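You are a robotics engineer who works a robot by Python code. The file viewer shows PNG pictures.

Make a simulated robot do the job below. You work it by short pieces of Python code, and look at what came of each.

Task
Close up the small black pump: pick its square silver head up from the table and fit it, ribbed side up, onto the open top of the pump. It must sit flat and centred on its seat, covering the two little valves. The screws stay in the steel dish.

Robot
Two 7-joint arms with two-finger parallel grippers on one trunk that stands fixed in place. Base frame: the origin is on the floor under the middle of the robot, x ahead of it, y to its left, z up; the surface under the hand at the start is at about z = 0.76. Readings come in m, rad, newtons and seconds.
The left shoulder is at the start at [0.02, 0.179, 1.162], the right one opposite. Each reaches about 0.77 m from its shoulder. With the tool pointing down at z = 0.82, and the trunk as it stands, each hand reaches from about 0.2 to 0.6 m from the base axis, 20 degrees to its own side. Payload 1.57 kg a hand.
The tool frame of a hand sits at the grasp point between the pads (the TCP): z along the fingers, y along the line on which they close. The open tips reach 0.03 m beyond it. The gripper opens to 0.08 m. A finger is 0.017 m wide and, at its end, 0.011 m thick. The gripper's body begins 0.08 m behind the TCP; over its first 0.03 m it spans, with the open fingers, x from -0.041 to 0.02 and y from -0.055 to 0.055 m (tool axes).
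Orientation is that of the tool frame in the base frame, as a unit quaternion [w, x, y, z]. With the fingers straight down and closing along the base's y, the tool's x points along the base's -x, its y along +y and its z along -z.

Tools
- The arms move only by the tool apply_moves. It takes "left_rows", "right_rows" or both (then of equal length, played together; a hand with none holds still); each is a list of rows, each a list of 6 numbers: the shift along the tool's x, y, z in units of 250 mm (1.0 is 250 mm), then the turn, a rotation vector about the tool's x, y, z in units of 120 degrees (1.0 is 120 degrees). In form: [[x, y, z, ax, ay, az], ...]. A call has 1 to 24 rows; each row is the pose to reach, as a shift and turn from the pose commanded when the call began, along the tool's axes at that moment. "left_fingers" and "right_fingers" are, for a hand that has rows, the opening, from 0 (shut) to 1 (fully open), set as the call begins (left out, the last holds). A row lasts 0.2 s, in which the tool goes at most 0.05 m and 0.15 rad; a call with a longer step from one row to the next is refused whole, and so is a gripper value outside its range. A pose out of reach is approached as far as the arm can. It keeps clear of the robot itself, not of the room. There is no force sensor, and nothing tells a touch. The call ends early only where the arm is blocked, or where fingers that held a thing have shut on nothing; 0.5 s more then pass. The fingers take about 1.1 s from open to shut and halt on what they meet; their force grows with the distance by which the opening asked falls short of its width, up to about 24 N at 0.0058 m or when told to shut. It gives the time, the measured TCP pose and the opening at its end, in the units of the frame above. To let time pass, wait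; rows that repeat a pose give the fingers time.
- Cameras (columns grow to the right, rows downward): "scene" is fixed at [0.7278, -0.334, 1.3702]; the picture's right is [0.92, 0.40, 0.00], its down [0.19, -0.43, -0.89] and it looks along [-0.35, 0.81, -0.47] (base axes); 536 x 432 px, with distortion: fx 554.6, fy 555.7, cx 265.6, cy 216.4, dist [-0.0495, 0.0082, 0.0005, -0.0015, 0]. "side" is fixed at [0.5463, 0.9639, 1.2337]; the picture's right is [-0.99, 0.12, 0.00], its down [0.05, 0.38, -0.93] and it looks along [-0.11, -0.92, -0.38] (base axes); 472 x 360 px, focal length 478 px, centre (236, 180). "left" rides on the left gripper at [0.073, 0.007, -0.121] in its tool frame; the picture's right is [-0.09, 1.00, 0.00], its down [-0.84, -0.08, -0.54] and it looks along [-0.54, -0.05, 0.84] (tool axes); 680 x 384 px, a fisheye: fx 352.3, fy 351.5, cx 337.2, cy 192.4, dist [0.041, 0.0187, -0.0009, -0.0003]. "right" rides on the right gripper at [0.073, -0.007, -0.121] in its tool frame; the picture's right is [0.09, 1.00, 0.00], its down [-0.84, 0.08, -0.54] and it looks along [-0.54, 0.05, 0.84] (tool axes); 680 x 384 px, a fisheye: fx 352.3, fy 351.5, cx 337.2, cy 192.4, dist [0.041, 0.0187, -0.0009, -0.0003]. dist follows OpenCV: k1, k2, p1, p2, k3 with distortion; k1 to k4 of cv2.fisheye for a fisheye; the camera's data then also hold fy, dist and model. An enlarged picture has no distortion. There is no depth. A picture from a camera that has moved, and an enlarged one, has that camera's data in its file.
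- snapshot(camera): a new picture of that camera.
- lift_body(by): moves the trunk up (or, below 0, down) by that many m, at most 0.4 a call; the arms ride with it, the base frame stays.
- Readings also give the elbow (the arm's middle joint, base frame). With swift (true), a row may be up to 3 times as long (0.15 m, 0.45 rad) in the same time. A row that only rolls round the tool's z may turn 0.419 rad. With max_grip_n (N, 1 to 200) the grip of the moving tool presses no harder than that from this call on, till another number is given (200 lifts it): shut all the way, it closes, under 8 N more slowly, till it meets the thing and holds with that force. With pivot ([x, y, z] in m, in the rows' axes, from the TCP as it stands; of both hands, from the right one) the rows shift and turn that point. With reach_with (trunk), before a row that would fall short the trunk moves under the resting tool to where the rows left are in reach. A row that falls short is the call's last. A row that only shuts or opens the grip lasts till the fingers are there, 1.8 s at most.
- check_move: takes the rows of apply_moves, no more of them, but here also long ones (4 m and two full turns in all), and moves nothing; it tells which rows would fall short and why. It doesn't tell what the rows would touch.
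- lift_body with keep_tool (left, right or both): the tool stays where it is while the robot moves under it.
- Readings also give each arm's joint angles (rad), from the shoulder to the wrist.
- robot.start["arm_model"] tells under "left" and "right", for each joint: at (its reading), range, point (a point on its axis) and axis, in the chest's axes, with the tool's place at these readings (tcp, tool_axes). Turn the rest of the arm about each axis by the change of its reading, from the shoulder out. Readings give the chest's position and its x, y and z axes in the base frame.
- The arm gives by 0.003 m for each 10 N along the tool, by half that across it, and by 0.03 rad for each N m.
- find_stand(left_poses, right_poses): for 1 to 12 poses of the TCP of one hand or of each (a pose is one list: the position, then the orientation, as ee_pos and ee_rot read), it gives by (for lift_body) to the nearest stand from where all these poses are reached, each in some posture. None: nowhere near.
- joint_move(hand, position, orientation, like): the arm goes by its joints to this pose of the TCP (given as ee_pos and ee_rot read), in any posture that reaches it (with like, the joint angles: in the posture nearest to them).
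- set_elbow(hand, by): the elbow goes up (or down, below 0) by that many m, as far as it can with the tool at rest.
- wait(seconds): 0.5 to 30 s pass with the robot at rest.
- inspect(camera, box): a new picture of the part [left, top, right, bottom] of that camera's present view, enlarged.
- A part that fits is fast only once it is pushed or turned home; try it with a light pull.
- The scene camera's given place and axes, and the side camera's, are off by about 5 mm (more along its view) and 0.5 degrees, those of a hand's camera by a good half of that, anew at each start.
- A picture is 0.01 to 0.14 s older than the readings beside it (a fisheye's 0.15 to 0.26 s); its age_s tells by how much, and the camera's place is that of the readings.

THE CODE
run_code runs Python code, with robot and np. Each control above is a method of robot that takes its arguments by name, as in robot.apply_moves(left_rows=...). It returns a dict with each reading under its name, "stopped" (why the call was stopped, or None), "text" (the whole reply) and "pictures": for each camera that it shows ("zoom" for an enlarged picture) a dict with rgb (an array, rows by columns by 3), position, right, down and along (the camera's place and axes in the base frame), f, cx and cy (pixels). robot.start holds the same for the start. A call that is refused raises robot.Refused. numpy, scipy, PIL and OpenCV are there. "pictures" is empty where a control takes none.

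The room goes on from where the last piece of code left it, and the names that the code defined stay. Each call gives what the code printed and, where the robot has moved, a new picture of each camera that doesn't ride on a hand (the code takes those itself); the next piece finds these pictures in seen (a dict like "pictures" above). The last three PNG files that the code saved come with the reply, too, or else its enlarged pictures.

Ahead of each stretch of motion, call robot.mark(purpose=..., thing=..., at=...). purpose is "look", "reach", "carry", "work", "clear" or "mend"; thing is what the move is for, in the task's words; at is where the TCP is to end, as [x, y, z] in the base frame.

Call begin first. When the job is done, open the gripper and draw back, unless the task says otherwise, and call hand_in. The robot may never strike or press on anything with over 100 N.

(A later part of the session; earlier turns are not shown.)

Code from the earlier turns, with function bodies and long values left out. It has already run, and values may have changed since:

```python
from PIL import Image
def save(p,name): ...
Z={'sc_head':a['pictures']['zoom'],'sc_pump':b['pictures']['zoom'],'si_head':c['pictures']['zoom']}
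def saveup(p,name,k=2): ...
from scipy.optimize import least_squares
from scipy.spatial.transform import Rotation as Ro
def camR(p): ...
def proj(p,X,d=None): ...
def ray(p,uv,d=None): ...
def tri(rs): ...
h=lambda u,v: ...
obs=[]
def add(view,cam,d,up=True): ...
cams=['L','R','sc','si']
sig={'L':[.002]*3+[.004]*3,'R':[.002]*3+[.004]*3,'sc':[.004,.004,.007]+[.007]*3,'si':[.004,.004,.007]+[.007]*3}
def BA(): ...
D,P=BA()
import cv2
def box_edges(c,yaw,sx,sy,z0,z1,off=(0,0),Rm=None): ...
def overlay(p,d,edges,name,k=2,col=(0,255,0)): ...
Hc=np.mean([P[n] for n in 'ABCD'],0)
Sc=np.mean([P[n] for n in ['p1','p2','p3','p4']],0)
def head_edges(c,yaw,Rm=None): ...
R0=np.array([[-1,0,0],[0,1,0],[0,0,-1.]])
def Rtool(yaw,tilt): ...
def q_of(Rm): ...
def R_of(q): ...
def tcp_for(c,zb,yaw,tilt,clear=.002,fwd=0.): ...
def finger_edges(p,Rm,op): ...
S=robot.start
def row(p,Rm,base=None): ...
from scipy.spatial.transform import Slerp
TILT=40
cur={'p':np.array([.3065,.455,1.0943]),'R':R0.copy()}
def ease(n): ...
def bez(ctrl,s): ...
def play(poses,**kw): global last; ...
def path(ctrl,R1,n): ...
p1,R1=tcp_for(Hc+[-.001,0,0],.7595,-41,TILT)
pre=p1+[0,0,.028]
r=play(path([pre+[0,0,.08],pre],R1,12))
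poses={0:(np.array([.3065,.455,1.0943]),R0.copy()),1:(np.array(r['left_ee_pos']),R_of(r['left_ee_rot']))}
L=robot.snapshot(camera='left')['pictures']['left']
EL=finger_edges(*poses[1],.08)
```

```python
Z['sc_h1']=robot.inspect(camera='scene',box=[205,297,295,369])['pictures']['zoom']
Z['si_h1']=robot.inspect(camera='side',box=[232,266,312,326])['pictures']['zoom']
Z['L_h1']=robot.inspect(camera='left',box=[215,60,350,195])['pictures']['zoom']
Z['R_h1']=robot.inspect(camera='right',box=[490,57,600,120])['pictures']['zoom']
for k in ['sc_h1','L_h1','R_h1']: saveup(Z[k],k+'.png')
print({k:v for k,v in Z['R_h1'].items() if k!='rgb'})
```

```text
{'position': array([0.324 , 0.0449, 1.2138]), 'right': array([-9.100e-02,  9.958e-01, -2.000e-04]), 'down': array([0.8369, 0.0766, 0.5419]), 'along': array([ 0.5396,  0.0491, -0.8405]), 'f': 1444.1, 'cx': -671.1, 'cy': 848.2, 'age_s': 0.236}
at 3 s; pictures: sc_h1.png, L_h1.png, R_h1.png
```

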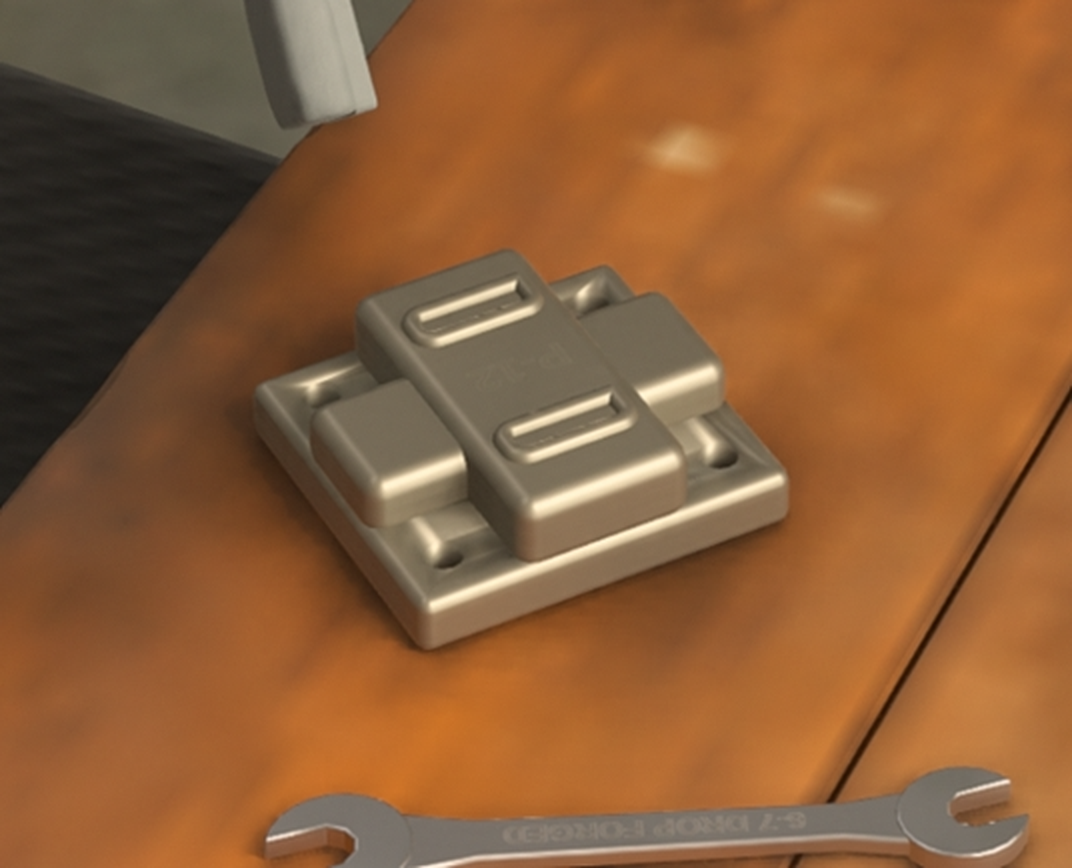

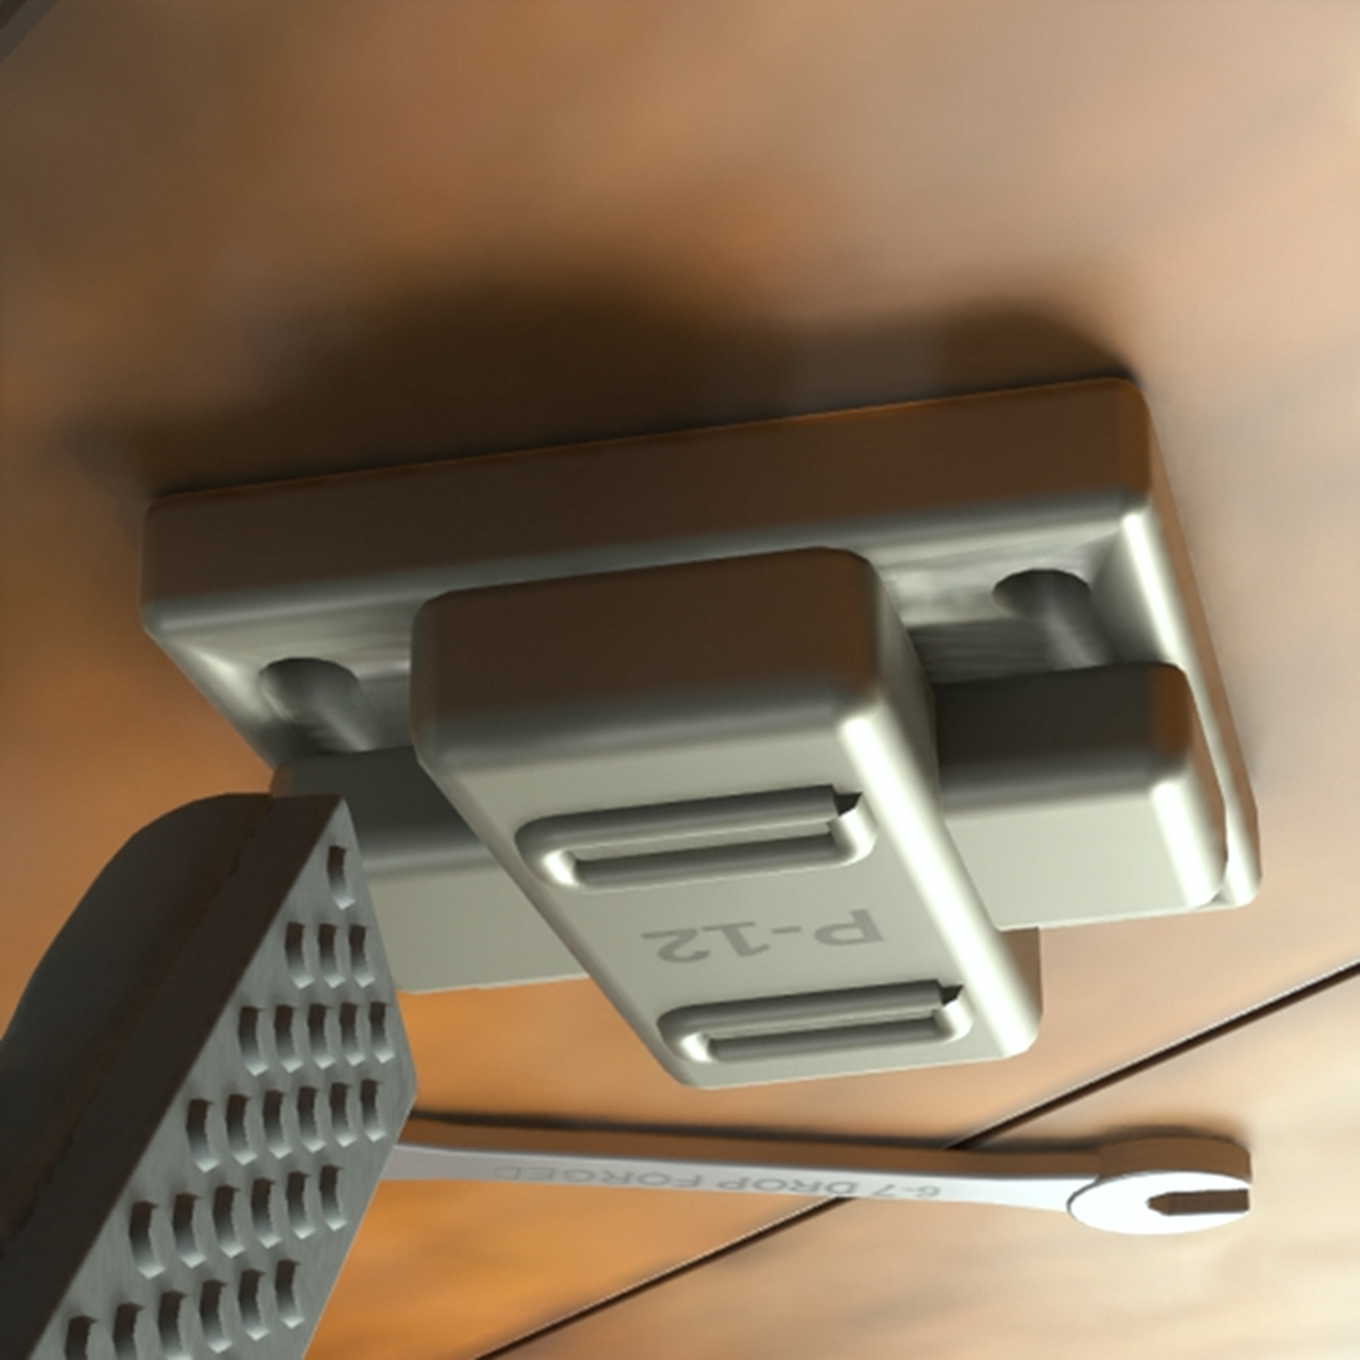

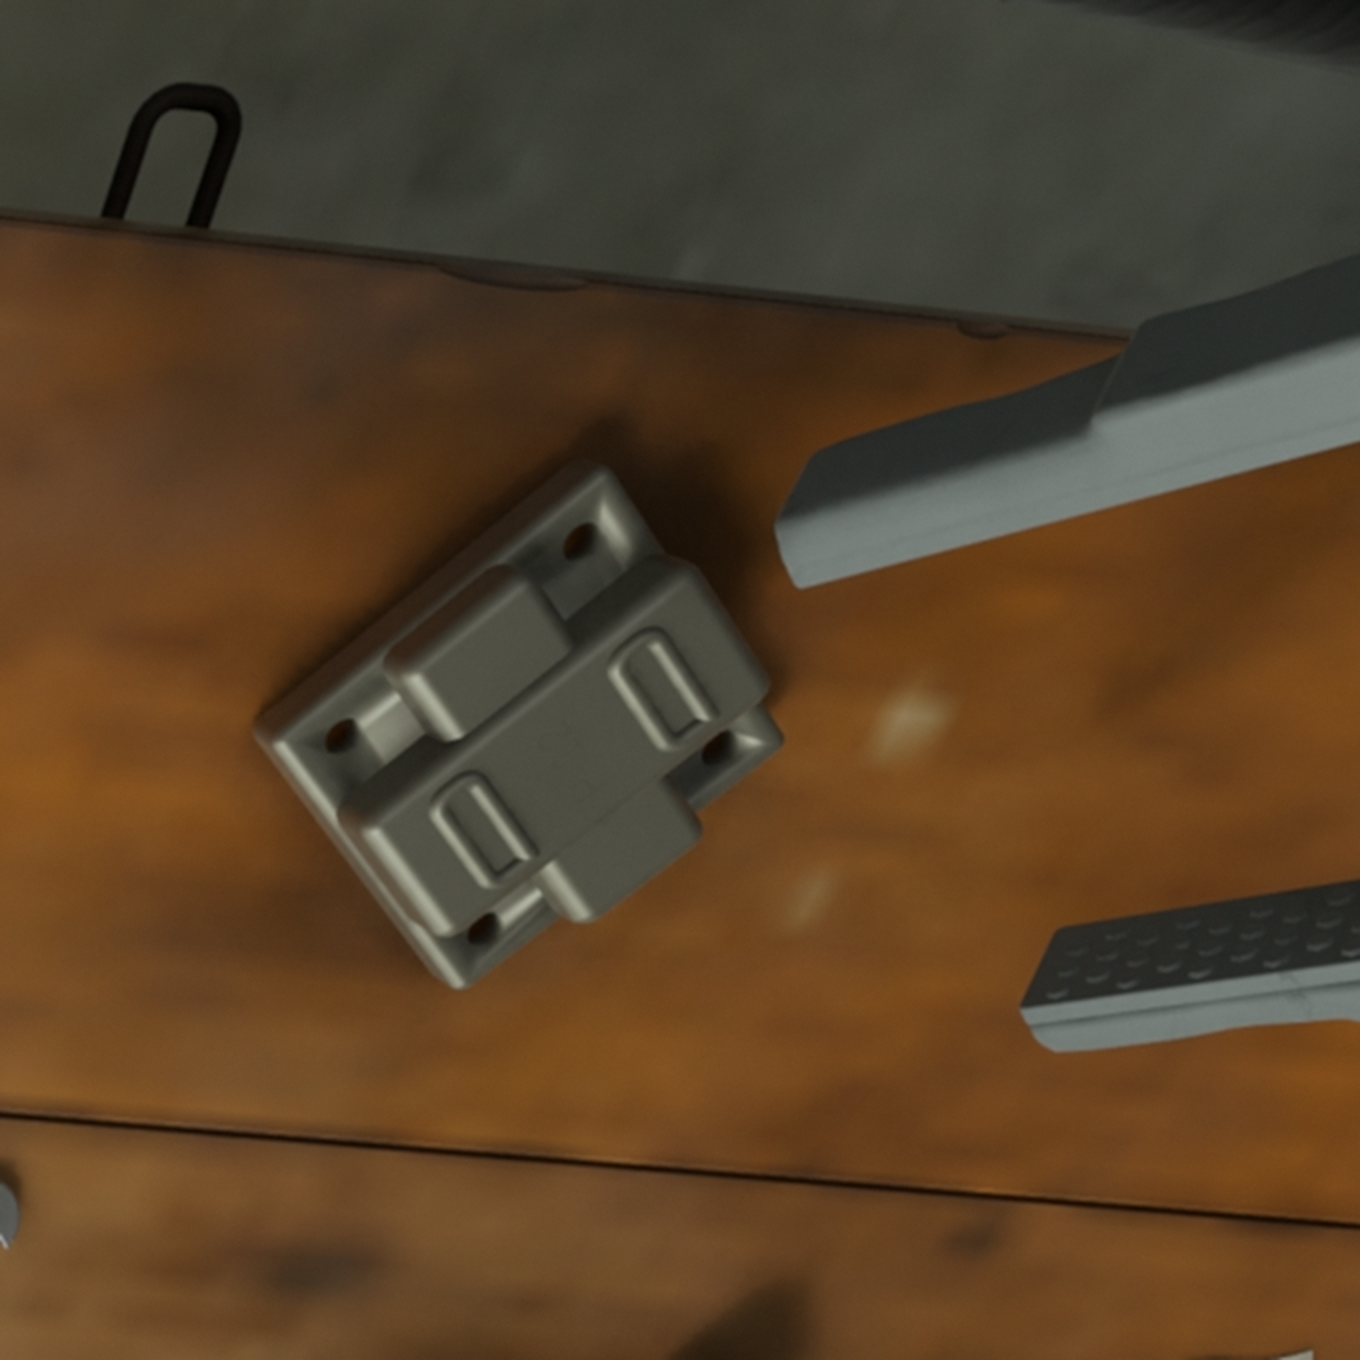

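```python
Z['L_f1']=robot.inspect(camera='left',box=[210,30,460,280])['pictures']['zoom']
Z['sc_top1']=robot.inspect(camera='scene',box=[365,285,445,350])['pictures']['zoom']
for k in ['si_h1','L_f1','sc_top1']: saveup(Z[k],k+'.png')
```

```text
at 3 s; pictures: si_h1.png, L_f1.png, sc_top1.png
```

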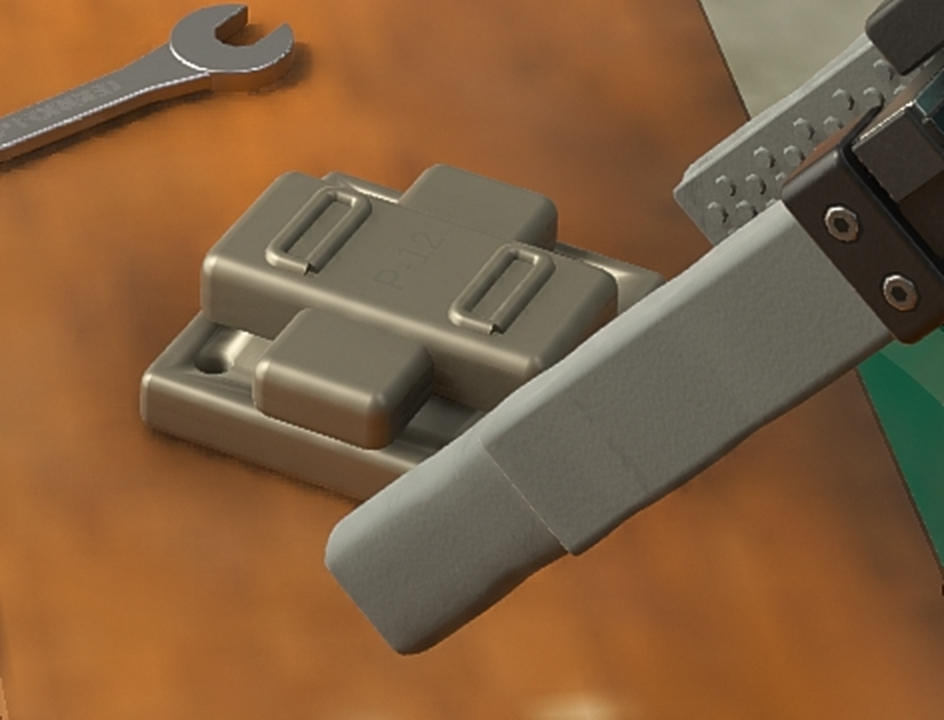

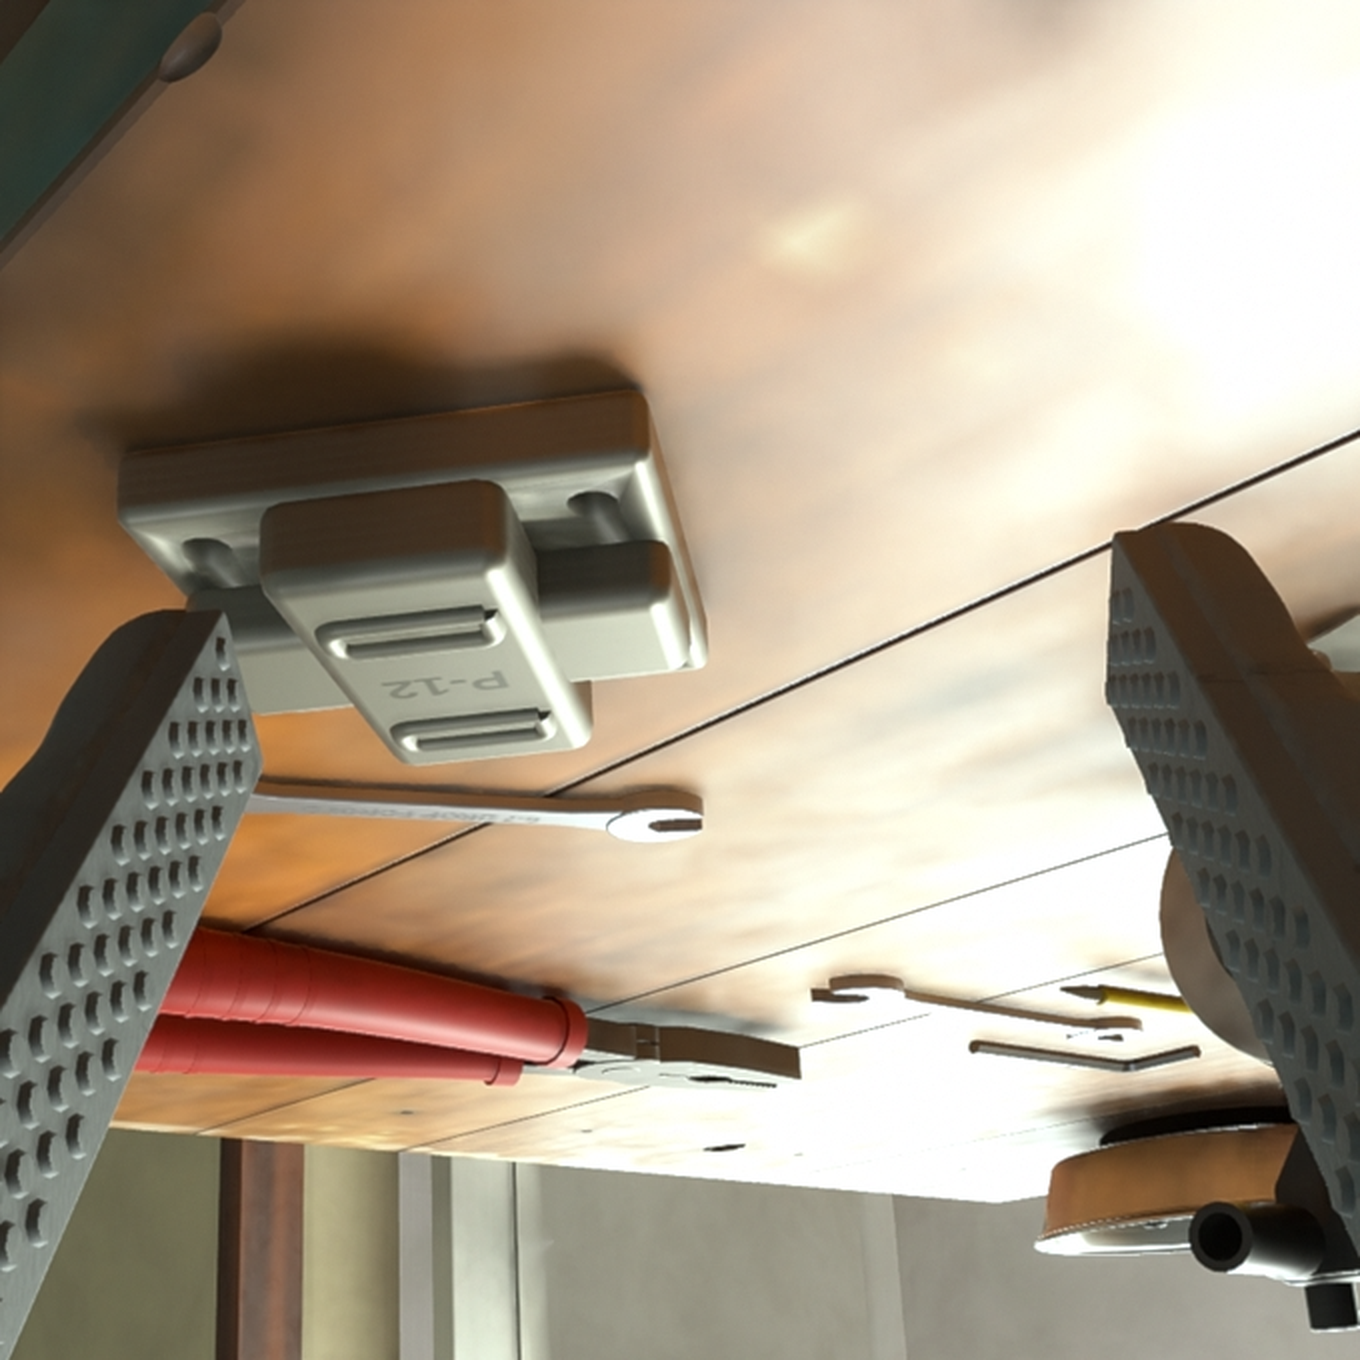

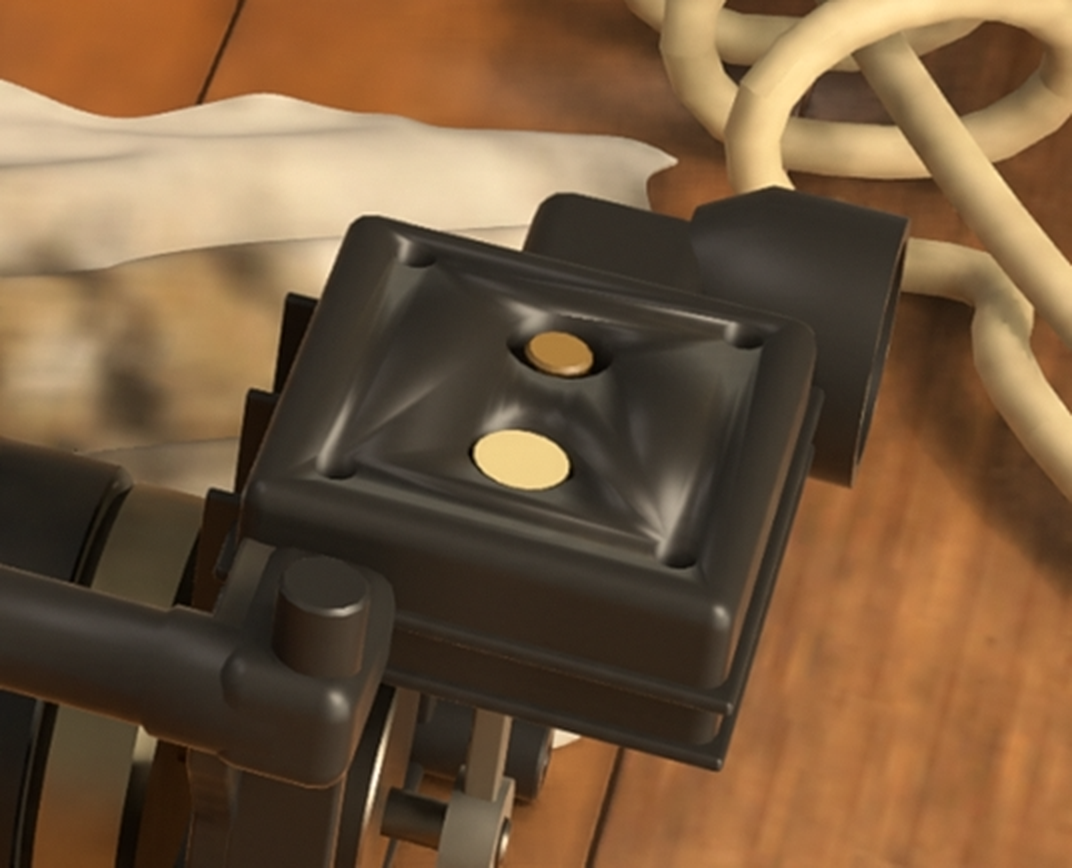

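```python
def U(uv,k): return np.array([(uv[0]+.5)/k-.5,(uv[1]+.5)/k-.5])
O=[]  # view, cam, handpose idx (for L), body, point, uv, sigma
def ob(view,cam,hp,body,d,k=2,s=1.):
    for n,uv in d.items(): O.append((view,cam,hp,body,n,U(uv,k),s))
for v,c,n,uv in obs: O.append((v,c,0,'H0' if n in 'ABCD' else 'S',n,uv,1.))
ob('L_f1','L',1,'F1',{'+-':(223,609),'--':(264,768),'++':(1113,532),'-+':(1106,699)},s=1.5)
ob('R_h1','R',1,'F1',{'--':(800,589),'-+':(1020,1008),'++':(1058,928)})
ob('sc_1','sc',1,'F1',{'--':(485,736),'++':(1096,568),'-+':(1145,554)},3)
ob('si_h1','si',1,'F1',{'--':(672,192)})
ob('si_Lf0','si',0,'F0',{'--':(288,583),'+-':(487,576)},3)
ob('sc_Lf0','sc',0,'F0',{'++':(602,502),'-+':(701,515)})
ob('sc_Rf0','sc',0,'FR',{'++':(724,335),'-+':(841,363)})
ob('sc_h1','sc',1,'H1',dict(D=(447,556),C=(720,456)))
ob('R_h1','R',1,'H1',dict(A=(579,541),B=(716,749),C=(483,928),D=(341,735)))
ob('si_h1','si',1,'H1',dict(C=(213,362)))
ob('L_h1','L',1,'H1',dict(A=(309,680),B=(1042,593)),s=2)
poses['R']=(np.array(S['right_ee_pos']),R_of(S['right_ee_rot']))
opening={0:.08,1:.08,'R':.08}
# parameter blocks: name -> (init/prior mean, sigma or None)
PB={c:(np.zeros(6),np.array(sig[c])) for c in cams}
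for k in poses: PB['hp%s'%k]=(np.zeros(6),np.array([.0005]*3+[.002]*3))
PB['fing']=(np.array([.0083,.001,.029]),np.array([.0005,.001,.002]))
PB['holes']=(np.array([.019,.0215]),np.array([.001,.001]))
PB['H0']=(np.array([.400,.3816,np.radians(-41)]),None); PB['H1']=(np.array([.41,.34,np.radians(-39)]),None); PB['Hz']=(np.array([.77]),None)
PB['S']=(np.array([.6547,.364,.85,0]),None)
for n in ('v1','v2','post'): PB[n]=(P[n].copy(),None)
HS={'A':(-1,-1),'B':(-1,1),'C':(1,1),'D':(1,-1),'p1':(-1,-1),'p2':(-1,1),'p3':(1,1),'p4':(1,-1)}
Rz=lambda a:Ro.from_euler('z',a).as_matrix()
def hand(V,k):
    d=V['hp%s'%k]; return poses[k][0]+d[:3],Ro.from_rotvec(d[3:]).as_matrix()@poses[k][1]
def point(V,body,n):
    if body[0]=='F':
        k=body[1:] if body[1:]=='R' else int(body[1:]); p,Rm=hand(V,k); w,g,l=V['fing']
        return p+Rm@np.array([w*(1 if n[0]=='+' else -1),(opening[k]/2+g)*(1 if n[1]=='+' else -1),l])
    if n in V and body=='S': return V[n]
    loc=np.array([HS[n][0]*V['holes'][0],HS[n][1]*V['holes'][1],0])
    if body=='S': return V['S'][:3]+Rz(V['S'][3])@loc
    if body[0]=='H': return np.array([*V[body][:2],V['Hz'][0]])+Rz(V[body][2])@loc
    if body[0]=='G': return V[body][:3]+Ro.from_rotvec(V[body][3:]).as_matrix()@loc
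def projV(V,view,cam,hp,X):
    if cam=='L':
        d=V['hp%s'%hp]; X=(X-poses[hp][0]-d[:3])@Ro.from_rotvec(d[3:]).as_matrix()+poses[hp][0]
    return proj(Z[view],X,V[cam])
def BA2(show=()):
    keys=list(PB); idx=np.cumsum([0]+[len(PB[k][0]) for k in keys])
    un=lambda x:{k:x[idx[i]:idx[i+1]] for i,k in enumerate(keys)}
    def f(x):
        V=un(x); r=[(projV(V,v,c,hp,point(V,b,n))-uv)/s for v,c,hp,b,n,uv,s in O]
        r+=[(V[k]-PB[k][0])/PB[k][1] for k in keys if PB[k][1] is not None]
        return np.concatenate(r)
    s=least_squares(f,np.concatenate([PB[k][0] for k in keys]),x_scale=1e-3,max_nfev=15)
    V=un(s.x); sd=un(np.sqrt(np.diag(np.linalg.inv(s.jac.T@s.jac))))
    print('cost',s.cost)
    for k in (show or keys): print(k,V[k].round(4),'+-',sd[k].round(4))
    for o,rr in zip(O,s.fun[:2*len(O)].reshape(-1,2)):
        if np.abs(rr).max()>1.5: print('res',o[0],o[3],o[4],rr.round(1))
    return V
V=BA2()
print(np.degrees(V['H1'][2]),np.degrees(V['S'][3]))
def ov(V,view,cam,hp,edges,name,k=2):
    im=Image.fromarray(Z[view]['rgb']); im=np.array(im.resize((im.width*k,im.height*k),Image.LANCZOS))
    for e in edges:
        a=(projV(V,view,cam,hp,e[0])+.5)*k-.5; b=(projV(V,view,cam,hp,e[1])+.5)*k-.5
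        cv2.line(im,tuple(int(v) for v in a*16),tuple(int(v) for v in b*16),e[2] if len(e)>2 else (0,255,0),1,cv2.LINE_AA,4)
    Image.fromarray(im).save(name)
def head_edges(c,yaw,Rm=None):
    return box_edges(c,yaw,.053,.058,-.009,0,Rm=Rm)+box_edges(c,yaw,.051,.026,0,.010,Rm=Rm)
H1=np.array([*V['H1'][:2],V['Hz'][0]]); E=head_edges(H1,np.degrees(V['H1'][2]))
ov(V,'L_h1','L',1,E,'o1.png'); ov(V,'sc_h1','sc',1,E,'o2.png')
ov(V,'sc_top','sc',0,box_edges(V['S'][:3],np.degrees(V['S'][3]),.053,.058,-.014,0),'o3.png')
```

```text
cost 655.637661462639
L [ 0.0023  0.0034  0.0037  0.0042  0.0002 -0.0032] +- [0.0004 0.0007 0.0009 0.0023 0.0022 0.0018]
R [-0.0136  0.0036 -0.0095  0.006   0.0048 -0.0026] +- [0.0013 0.0014 0.0015 0.0027 0.0023 0.0024]
sc [-0.0038 -0.0039  0.0102 -0.0067  0.005  -0.0051] +- [0.0015 0.0014 0.0018 0.0016 0.0017 0.0017]
si [-0.0005 -0.0053  0.0063 -0.0107  0.0083  0.0006] +- [0.0019 0.0018 0.0015 0.0024 0.0027 0.002 ]
hp0 [ 0.0007 -0.0003 -0.0014 -0.0011  0.001   0.0018] +- [0.0004 0.0004 0.0005 0.0017 0.0018 0.0018]
hp1 [-0.0008  0.0001 -0.0006  0.0033 -0.0016 -0.0029] +- [0.0004 0.0004 0.0004 0.0018 0.0019 0.0017]
hpR [ 0.0002  0.0011  0.0013  0.0014 -0.0002 -0.0001] +- [0.0005 0.0005 0.0005 0.002  0.002  0.002 ]
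fing [0.0081 0.001  0.0308] +- [0.0001 0.0001 0.0009]
holes [0.0192 0.0214] +- [0.0001 0.0001]
H0 [ 0.4015  0.3823 -0.7032] +- [0.0006 0.0005 0.0035]
H1 [ 0.4103  0.3301 -0.6938] +- [0.0006 0.0006 0.0044]
Hz [0.7671] +- [0.001]
S [ 0.6527  0.3673  0.8484 -0.0029] +- [0.0008 0.0008 0.0009 0.0033]
v1 [0.6524 0.3565 0.8479] +- [0.0008 0.0008 0.0009]
v2 [0.6526 0.3781 0.8477] +- [0.0008 0.0008 0.0009]
post [0.6373 0.322  0.851 ] +- [0.0008 0.0008 0.0009]
res L_head H0 C [0.1 1.5]
res R_head H0 A [3.4 4. ]
res R_head H0 B [ 3.  -1.8]
res R_head H0 C [ 5.9 -2.9]
res R_head H0 D [6.1 2.9]
res sc_head H0 D [-3.3  9.5]
res sc_head H0 C [-1.1  7.9]
res si_head H0 C [-3.  -1.8]
res L_top S post [ 0.7 -2. ]
res sc_top S p3 [1.6 0.2]
res sc_top S p4 [1.5 1.2]
res si_top S p1 [ 1.4 -1.6]
res si_top S p2 [2.  1.2]
res si_top S p3 [-1.5  1.8]
res si_top S post [-0.5 -1.9]
res R_h1 F1 -- [4.6 1.1]
res R_h1 F1 -+ [ 1.5 -2. ]
res sc_1 F1 -- [-2.4  4.7]
res sc_1 F1 ++ [0.4 3. ]
res sc_1 F1 -+ [0.9 2.7]
res si_h1 F1 -- [-2.1 -4.4]
res sc_h1 H1 D [  0.6 -15.4]
res sc_h1 H1 C [  4.1 -11. ]
res R_h1 H1 A [-3.3  2.1]
res R_h1 H1 B [-9.7  1.7]
res R_h1 H1 C [-9.8 -2. ]
res R_h1 H1 D [-3.2 -2.5]
res si_h1 H1 C [5.3 8.4]
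res L_h1 H1 A [-0.9 -1.7]
res L_h1 H1 B [-1.6  1.8]
-39.75208560593756 -0.1651658131539425
at 3 s; pictures: o1.png, o2.png, o3.png
```

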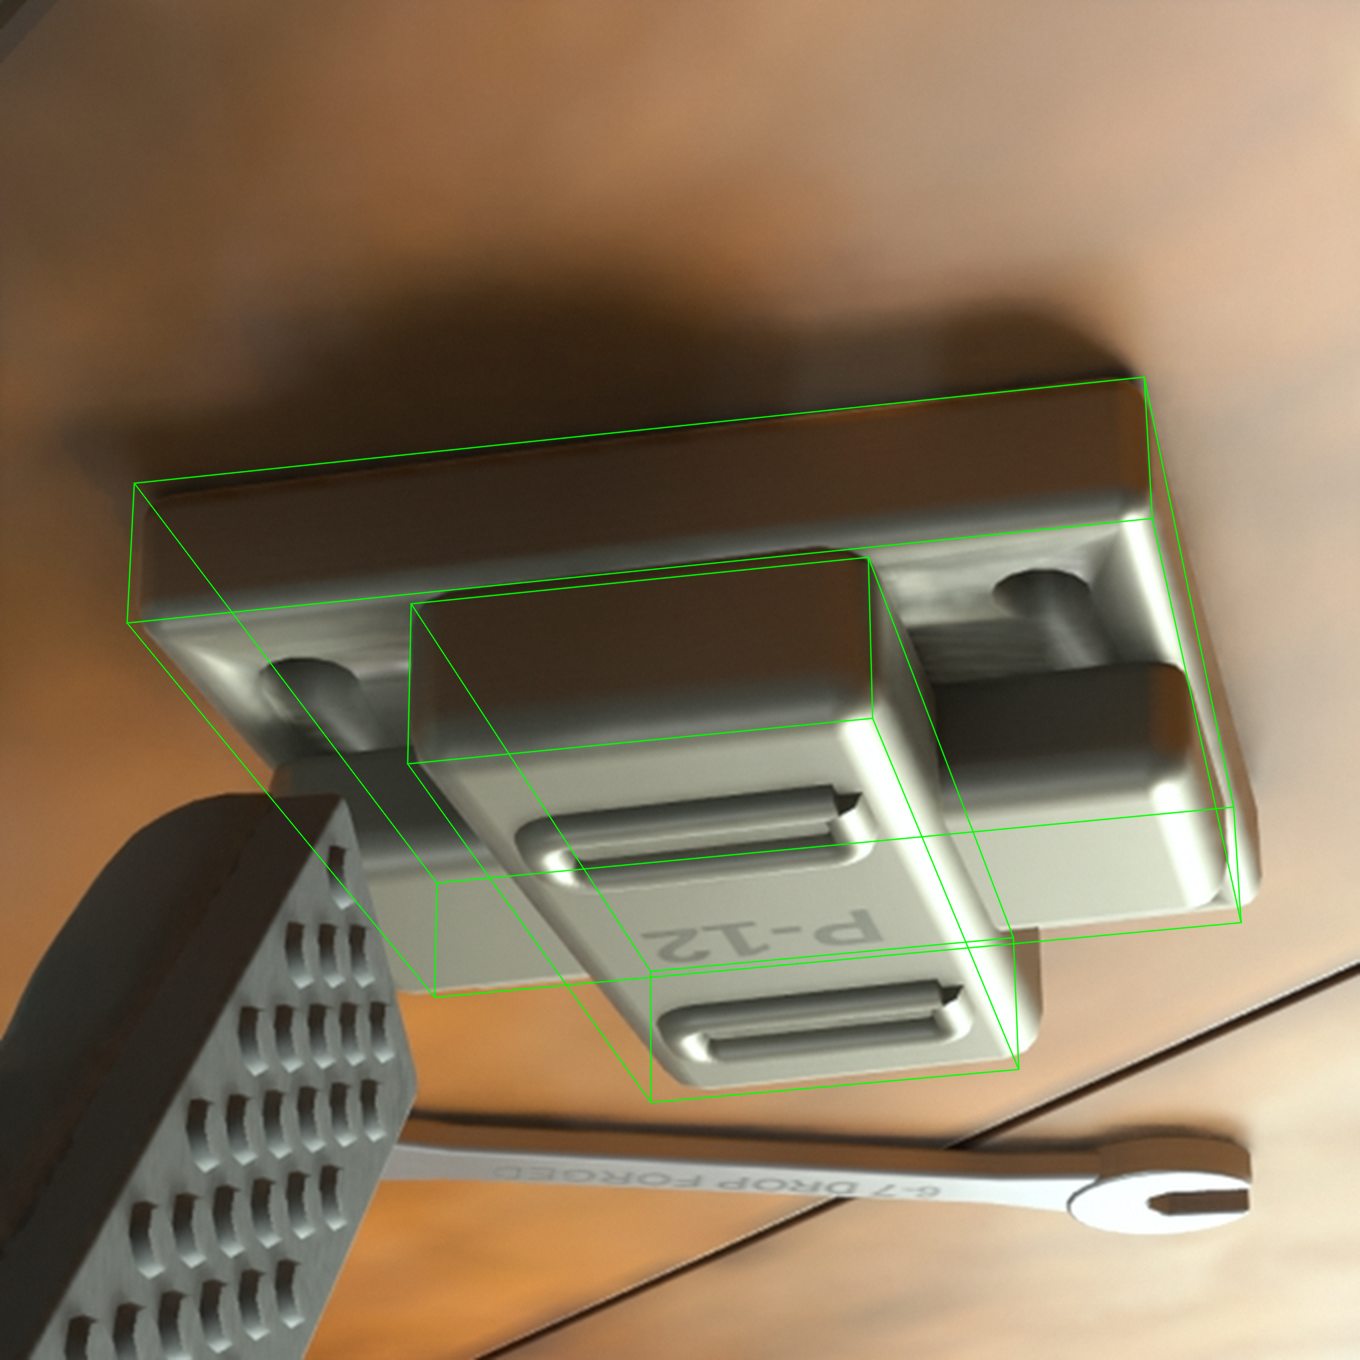

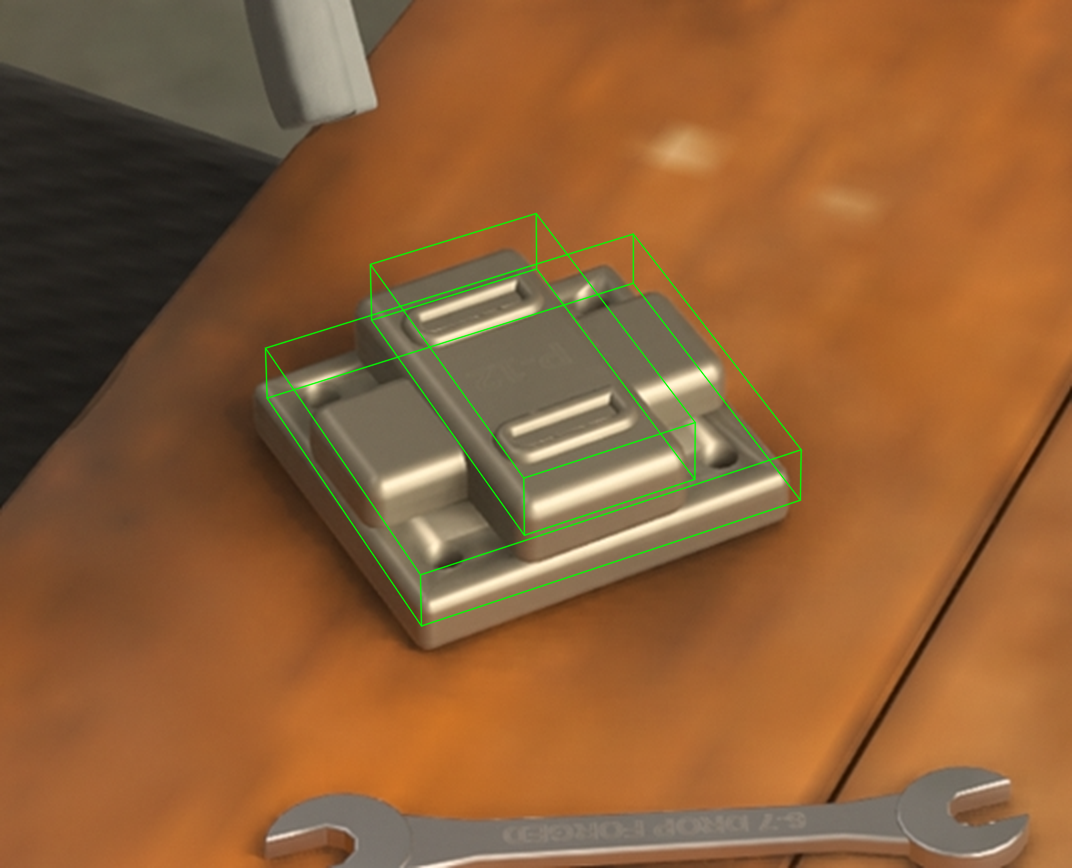

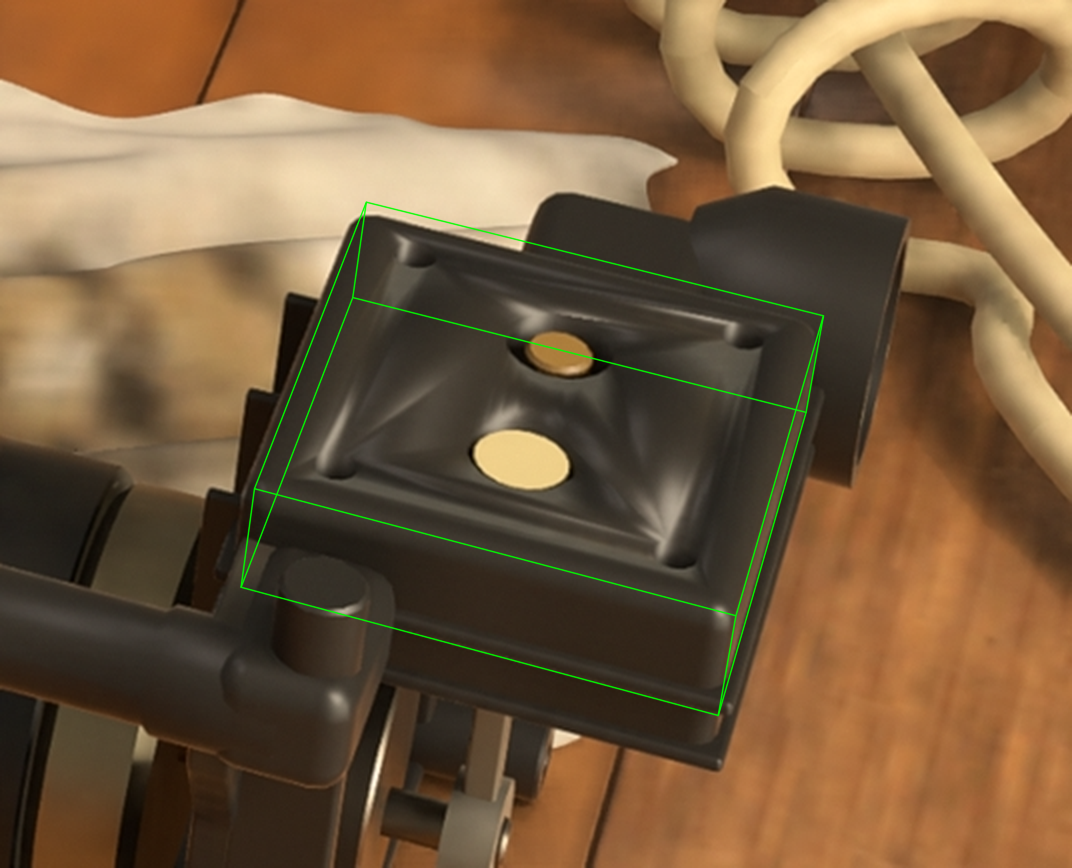

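```python
for k,cam,box in (('sc_h1','scene',[205,297,295,369]),('si_h1','side',[232,266,312,326]),('L_h1','left',[215,60,350,195]),('R_h1','right',[490,57,600,120])):
    n=robot.inspect(camera=cam,box=box)['pictures']['zoom']; Z[k+'b']=n
    d=np.abs(n['rgb'].astype(int)-Z[k]['rgb']); print(k,d.mean().round(2),np.percentile(d,99.9),{kk:v for kk,v in n.items() if kk!='rgb'})
for b,n in (('H1','C'),('H1','D'),('H1','A'),('H1','B'),('F1','--'),('F1','++'),('F1','-+')):
    oo=[o for o in O if o[3]==b and o[4]==n]
    X,e=tri([ray(Z[o[0]],o[5],D[o[1]]) for o in oo]); print(b,n,X.round(4),[(o[0],round(x*1e3,1)) for o,x in zip(oo,e)])
```

```text
sc_h1 0.8 3.0 {'position': array([ 0.7278, -0.334 ,  1.3702]), 'right': array([0.9163, 0.4005, 0.    ]), 'down': array([ 0.1864, -0.4265, -0.8851]), 'along': array([-0.3545,  0.811 , -0.4654]), 'f': 3290.2, 'cx': 360.3, 'cy': -475.2, 'age_s': 0.092}
si_h1 0.8 3.0 {'position': array([0.5463, 0.9639, 1.2337]), 'right': array([-0.9924,  0.1228,  0.    ]), 'down': array([ 0.0465,  0.3756, -0.9256]), 'along': array([-0.1137, -0.9186, -0.3785]), 'f': 2822.3, 'cx': 23.6, 'cy': -504.4, 'age_s': 0.108}
L_h1 4.93 12.0 {'position': array([0.2925, 0.4815, 0.8628]), 'right': array([0.7068, 0.7052, 0.0568]), 'down': array([ 0.1734, -0.2503,  0.9525]), 'along': array([ 0.6859, -0.6634, -0.2992]), 'f': 1636.6, 'cx': 615.9, 'cy': 667.5, 'age_s': 0.168}
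R_h1 4.77 11.0 {'position': array([0.324 , 0.0449, 1.2138]), 'right': array([-9.100e-02,  9.958e-01, -2.000e-04]), 'down': array([0.8369, 0.0766, 0.5419]), 'along': array([ 0.5396,  0.0491, -0.8405]), 'f': 1444.1, 'cx': -671.1, 'cy': 848.2, 'age_s': 0.236}
H1 C [0.4376 0.3321 0.7716] [('sc_h1', np.float64(6.0)), ('R_h1', np.float64(6.5)), ('si_h1', np.float64(2.8))]
H1 D [0.4094 0.3067 0.7608] [('sc_h1', np.float64(5.1)), ('R_h1', np.float64(5.1))]
H1 A [0.3794 0.3291 0.7699] [('R_h1', np.float64(1.2)), ('L_h1', np.float64(1.2))]
H1 B [0.4058 0.3626 0.7699] [('R_h1', np.float64(1.4)), ('L_h1', np.float64(1.4))]
F1 -- [0.3788 0.3413 0.8008] [('L_f1', np.float64(1.9)), ('R_h1', np.float64(1.3)), ('sc_1', np.float64(0.4)), ('si_h1', np.float64(1.5))]
F1 ++ [0.4227 0.4123 0.789 ] [('L_f1', np.float64(1.0)), ('R_h1', np.float64(1.1)), ('sc_1', np.float64(0.4))]
F1 -+ [0.4322 0.4038 0.7996] [('L_f1', np.float64(0.7)), ('R_h1', np.float64(0.9)), ('sc_1', np.float64(0.3))]
at 3 s; pictures: 065_zoom.png, 066_zoom.png, 067_zoom.png
```

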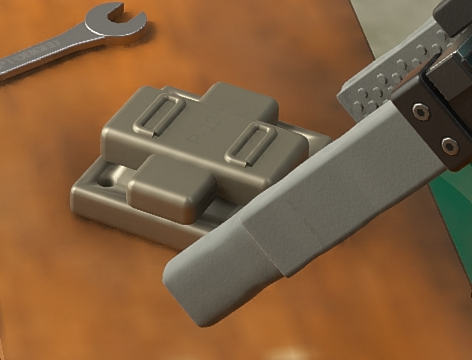

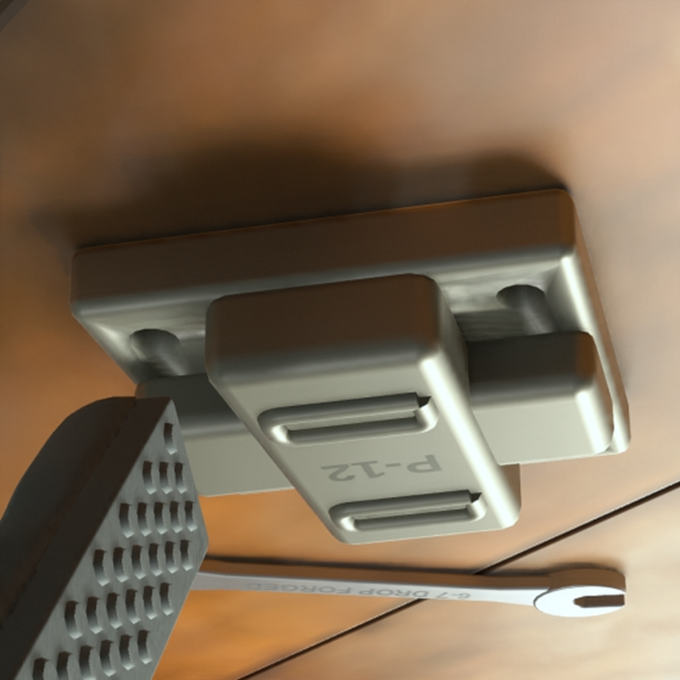

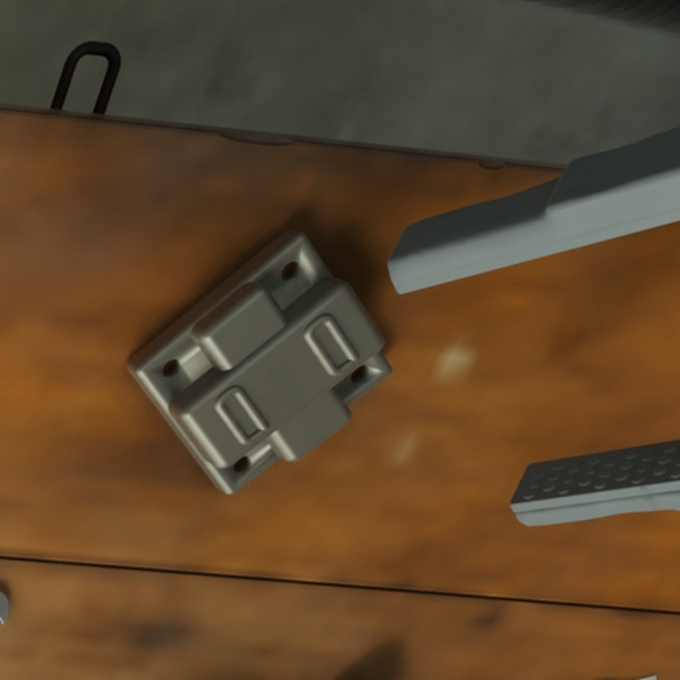

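```python
for v in ('R_h1','L_h1','si_h1','sc_h1'):
    cs=[]
    for o in O:
        if o[0]==v and o[3]=='H1':
            t,d=ray(Z[v],o[5],D[o[1]]); X=t+d*(.7706-t[2])/d[2]
            cs.append(X-Rz(np.radians(-37.5))@np.array([HS[o[4]][0]*.019,HS[o[4]][1]*.0215,0]))
    print(v,Z[v]['age_s'],np.round(cs,4).tolist())
```

```text
R_h1 0.236 [[0.4087, 0.3348, 0.7706], [0.4089, 0.3345, 0.7706], [0.4084, 0.3346, 0.7706], [0.4083, 0.3348, 0.7706]]
L_h1 0.168 [[0.4055, 0.336, 0.7706], [0.4051, 0.3351, 0.7706]]
si_h1 0.108 [[0.4109, 0.3218, 0.7706]]
sc_h1 0.092 [[0.4116, 0.3187, 0.7706], [0.4113, 0.3188, 0.7706]]
at 3 s; pictures: none, as the robot has not moved
```

```python
r=robot.wait(seconds=0.8); print(r['text'])
poses[2]=(np.array(r['left_ee_pos']),R_of(r['left_ee_rot'])); opening[2]=.08
Z['sc_h2']=robot.inspect(camera='scene',box=[203,305,293,377])['pictures']['zoom']
Z['si_h2']=robot.inspect(camera='side',box=[225,262,305,322])['pictures']['zoom']
Z['L_h2']=robot.inspect(camera='left',box=[205,70,340,205])['pictures']['zoom']
Z['R_h2']=robot.inspect(camera='right',box=[475,57,585,120])['pictures']['zoom']
for k in ['sc_h2','L_h2','R_h2']: saveup(Z[k],k+'.png')
```

```text
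time: 3.8
left_ee_pos: [0.3886, 0.3895, 0.8178]
left_ee_rot: [0.319, 0.328, 0.881, -0.119]
left_opening: 0.0801
left_joint angles: [-0.134, 0.934, 0.208, 1.545, 1.499, -1.155, -0.972]
left_elbow: [0.0248, 0.4155, 0.9917]
right_ee_pos: [0.3969, 0.0508, 1.0916]
right_ee_rot: [0.0, -0.001, 1.0, 0.0]
right_opening: 0.0798
right_joint angles: [1.724, 0.122, -1.285, 1.405, -1.464, 1.894, -1.819]
right_elbow: [0.3064, -0.19, 1.2166]
trunk travel left (down, up): [-0.215, 0.355]
chest position: [-0.0001, 0.0, 1.1616]
chest axes: [[1.0, 0.0, 0.0], [0.0, 1.0, 0.0], [0.0, 0.0, 1.0]]
at 4 s; pictures: scene, side, sc_h2.png, L_h2.png, R_h2.png
```

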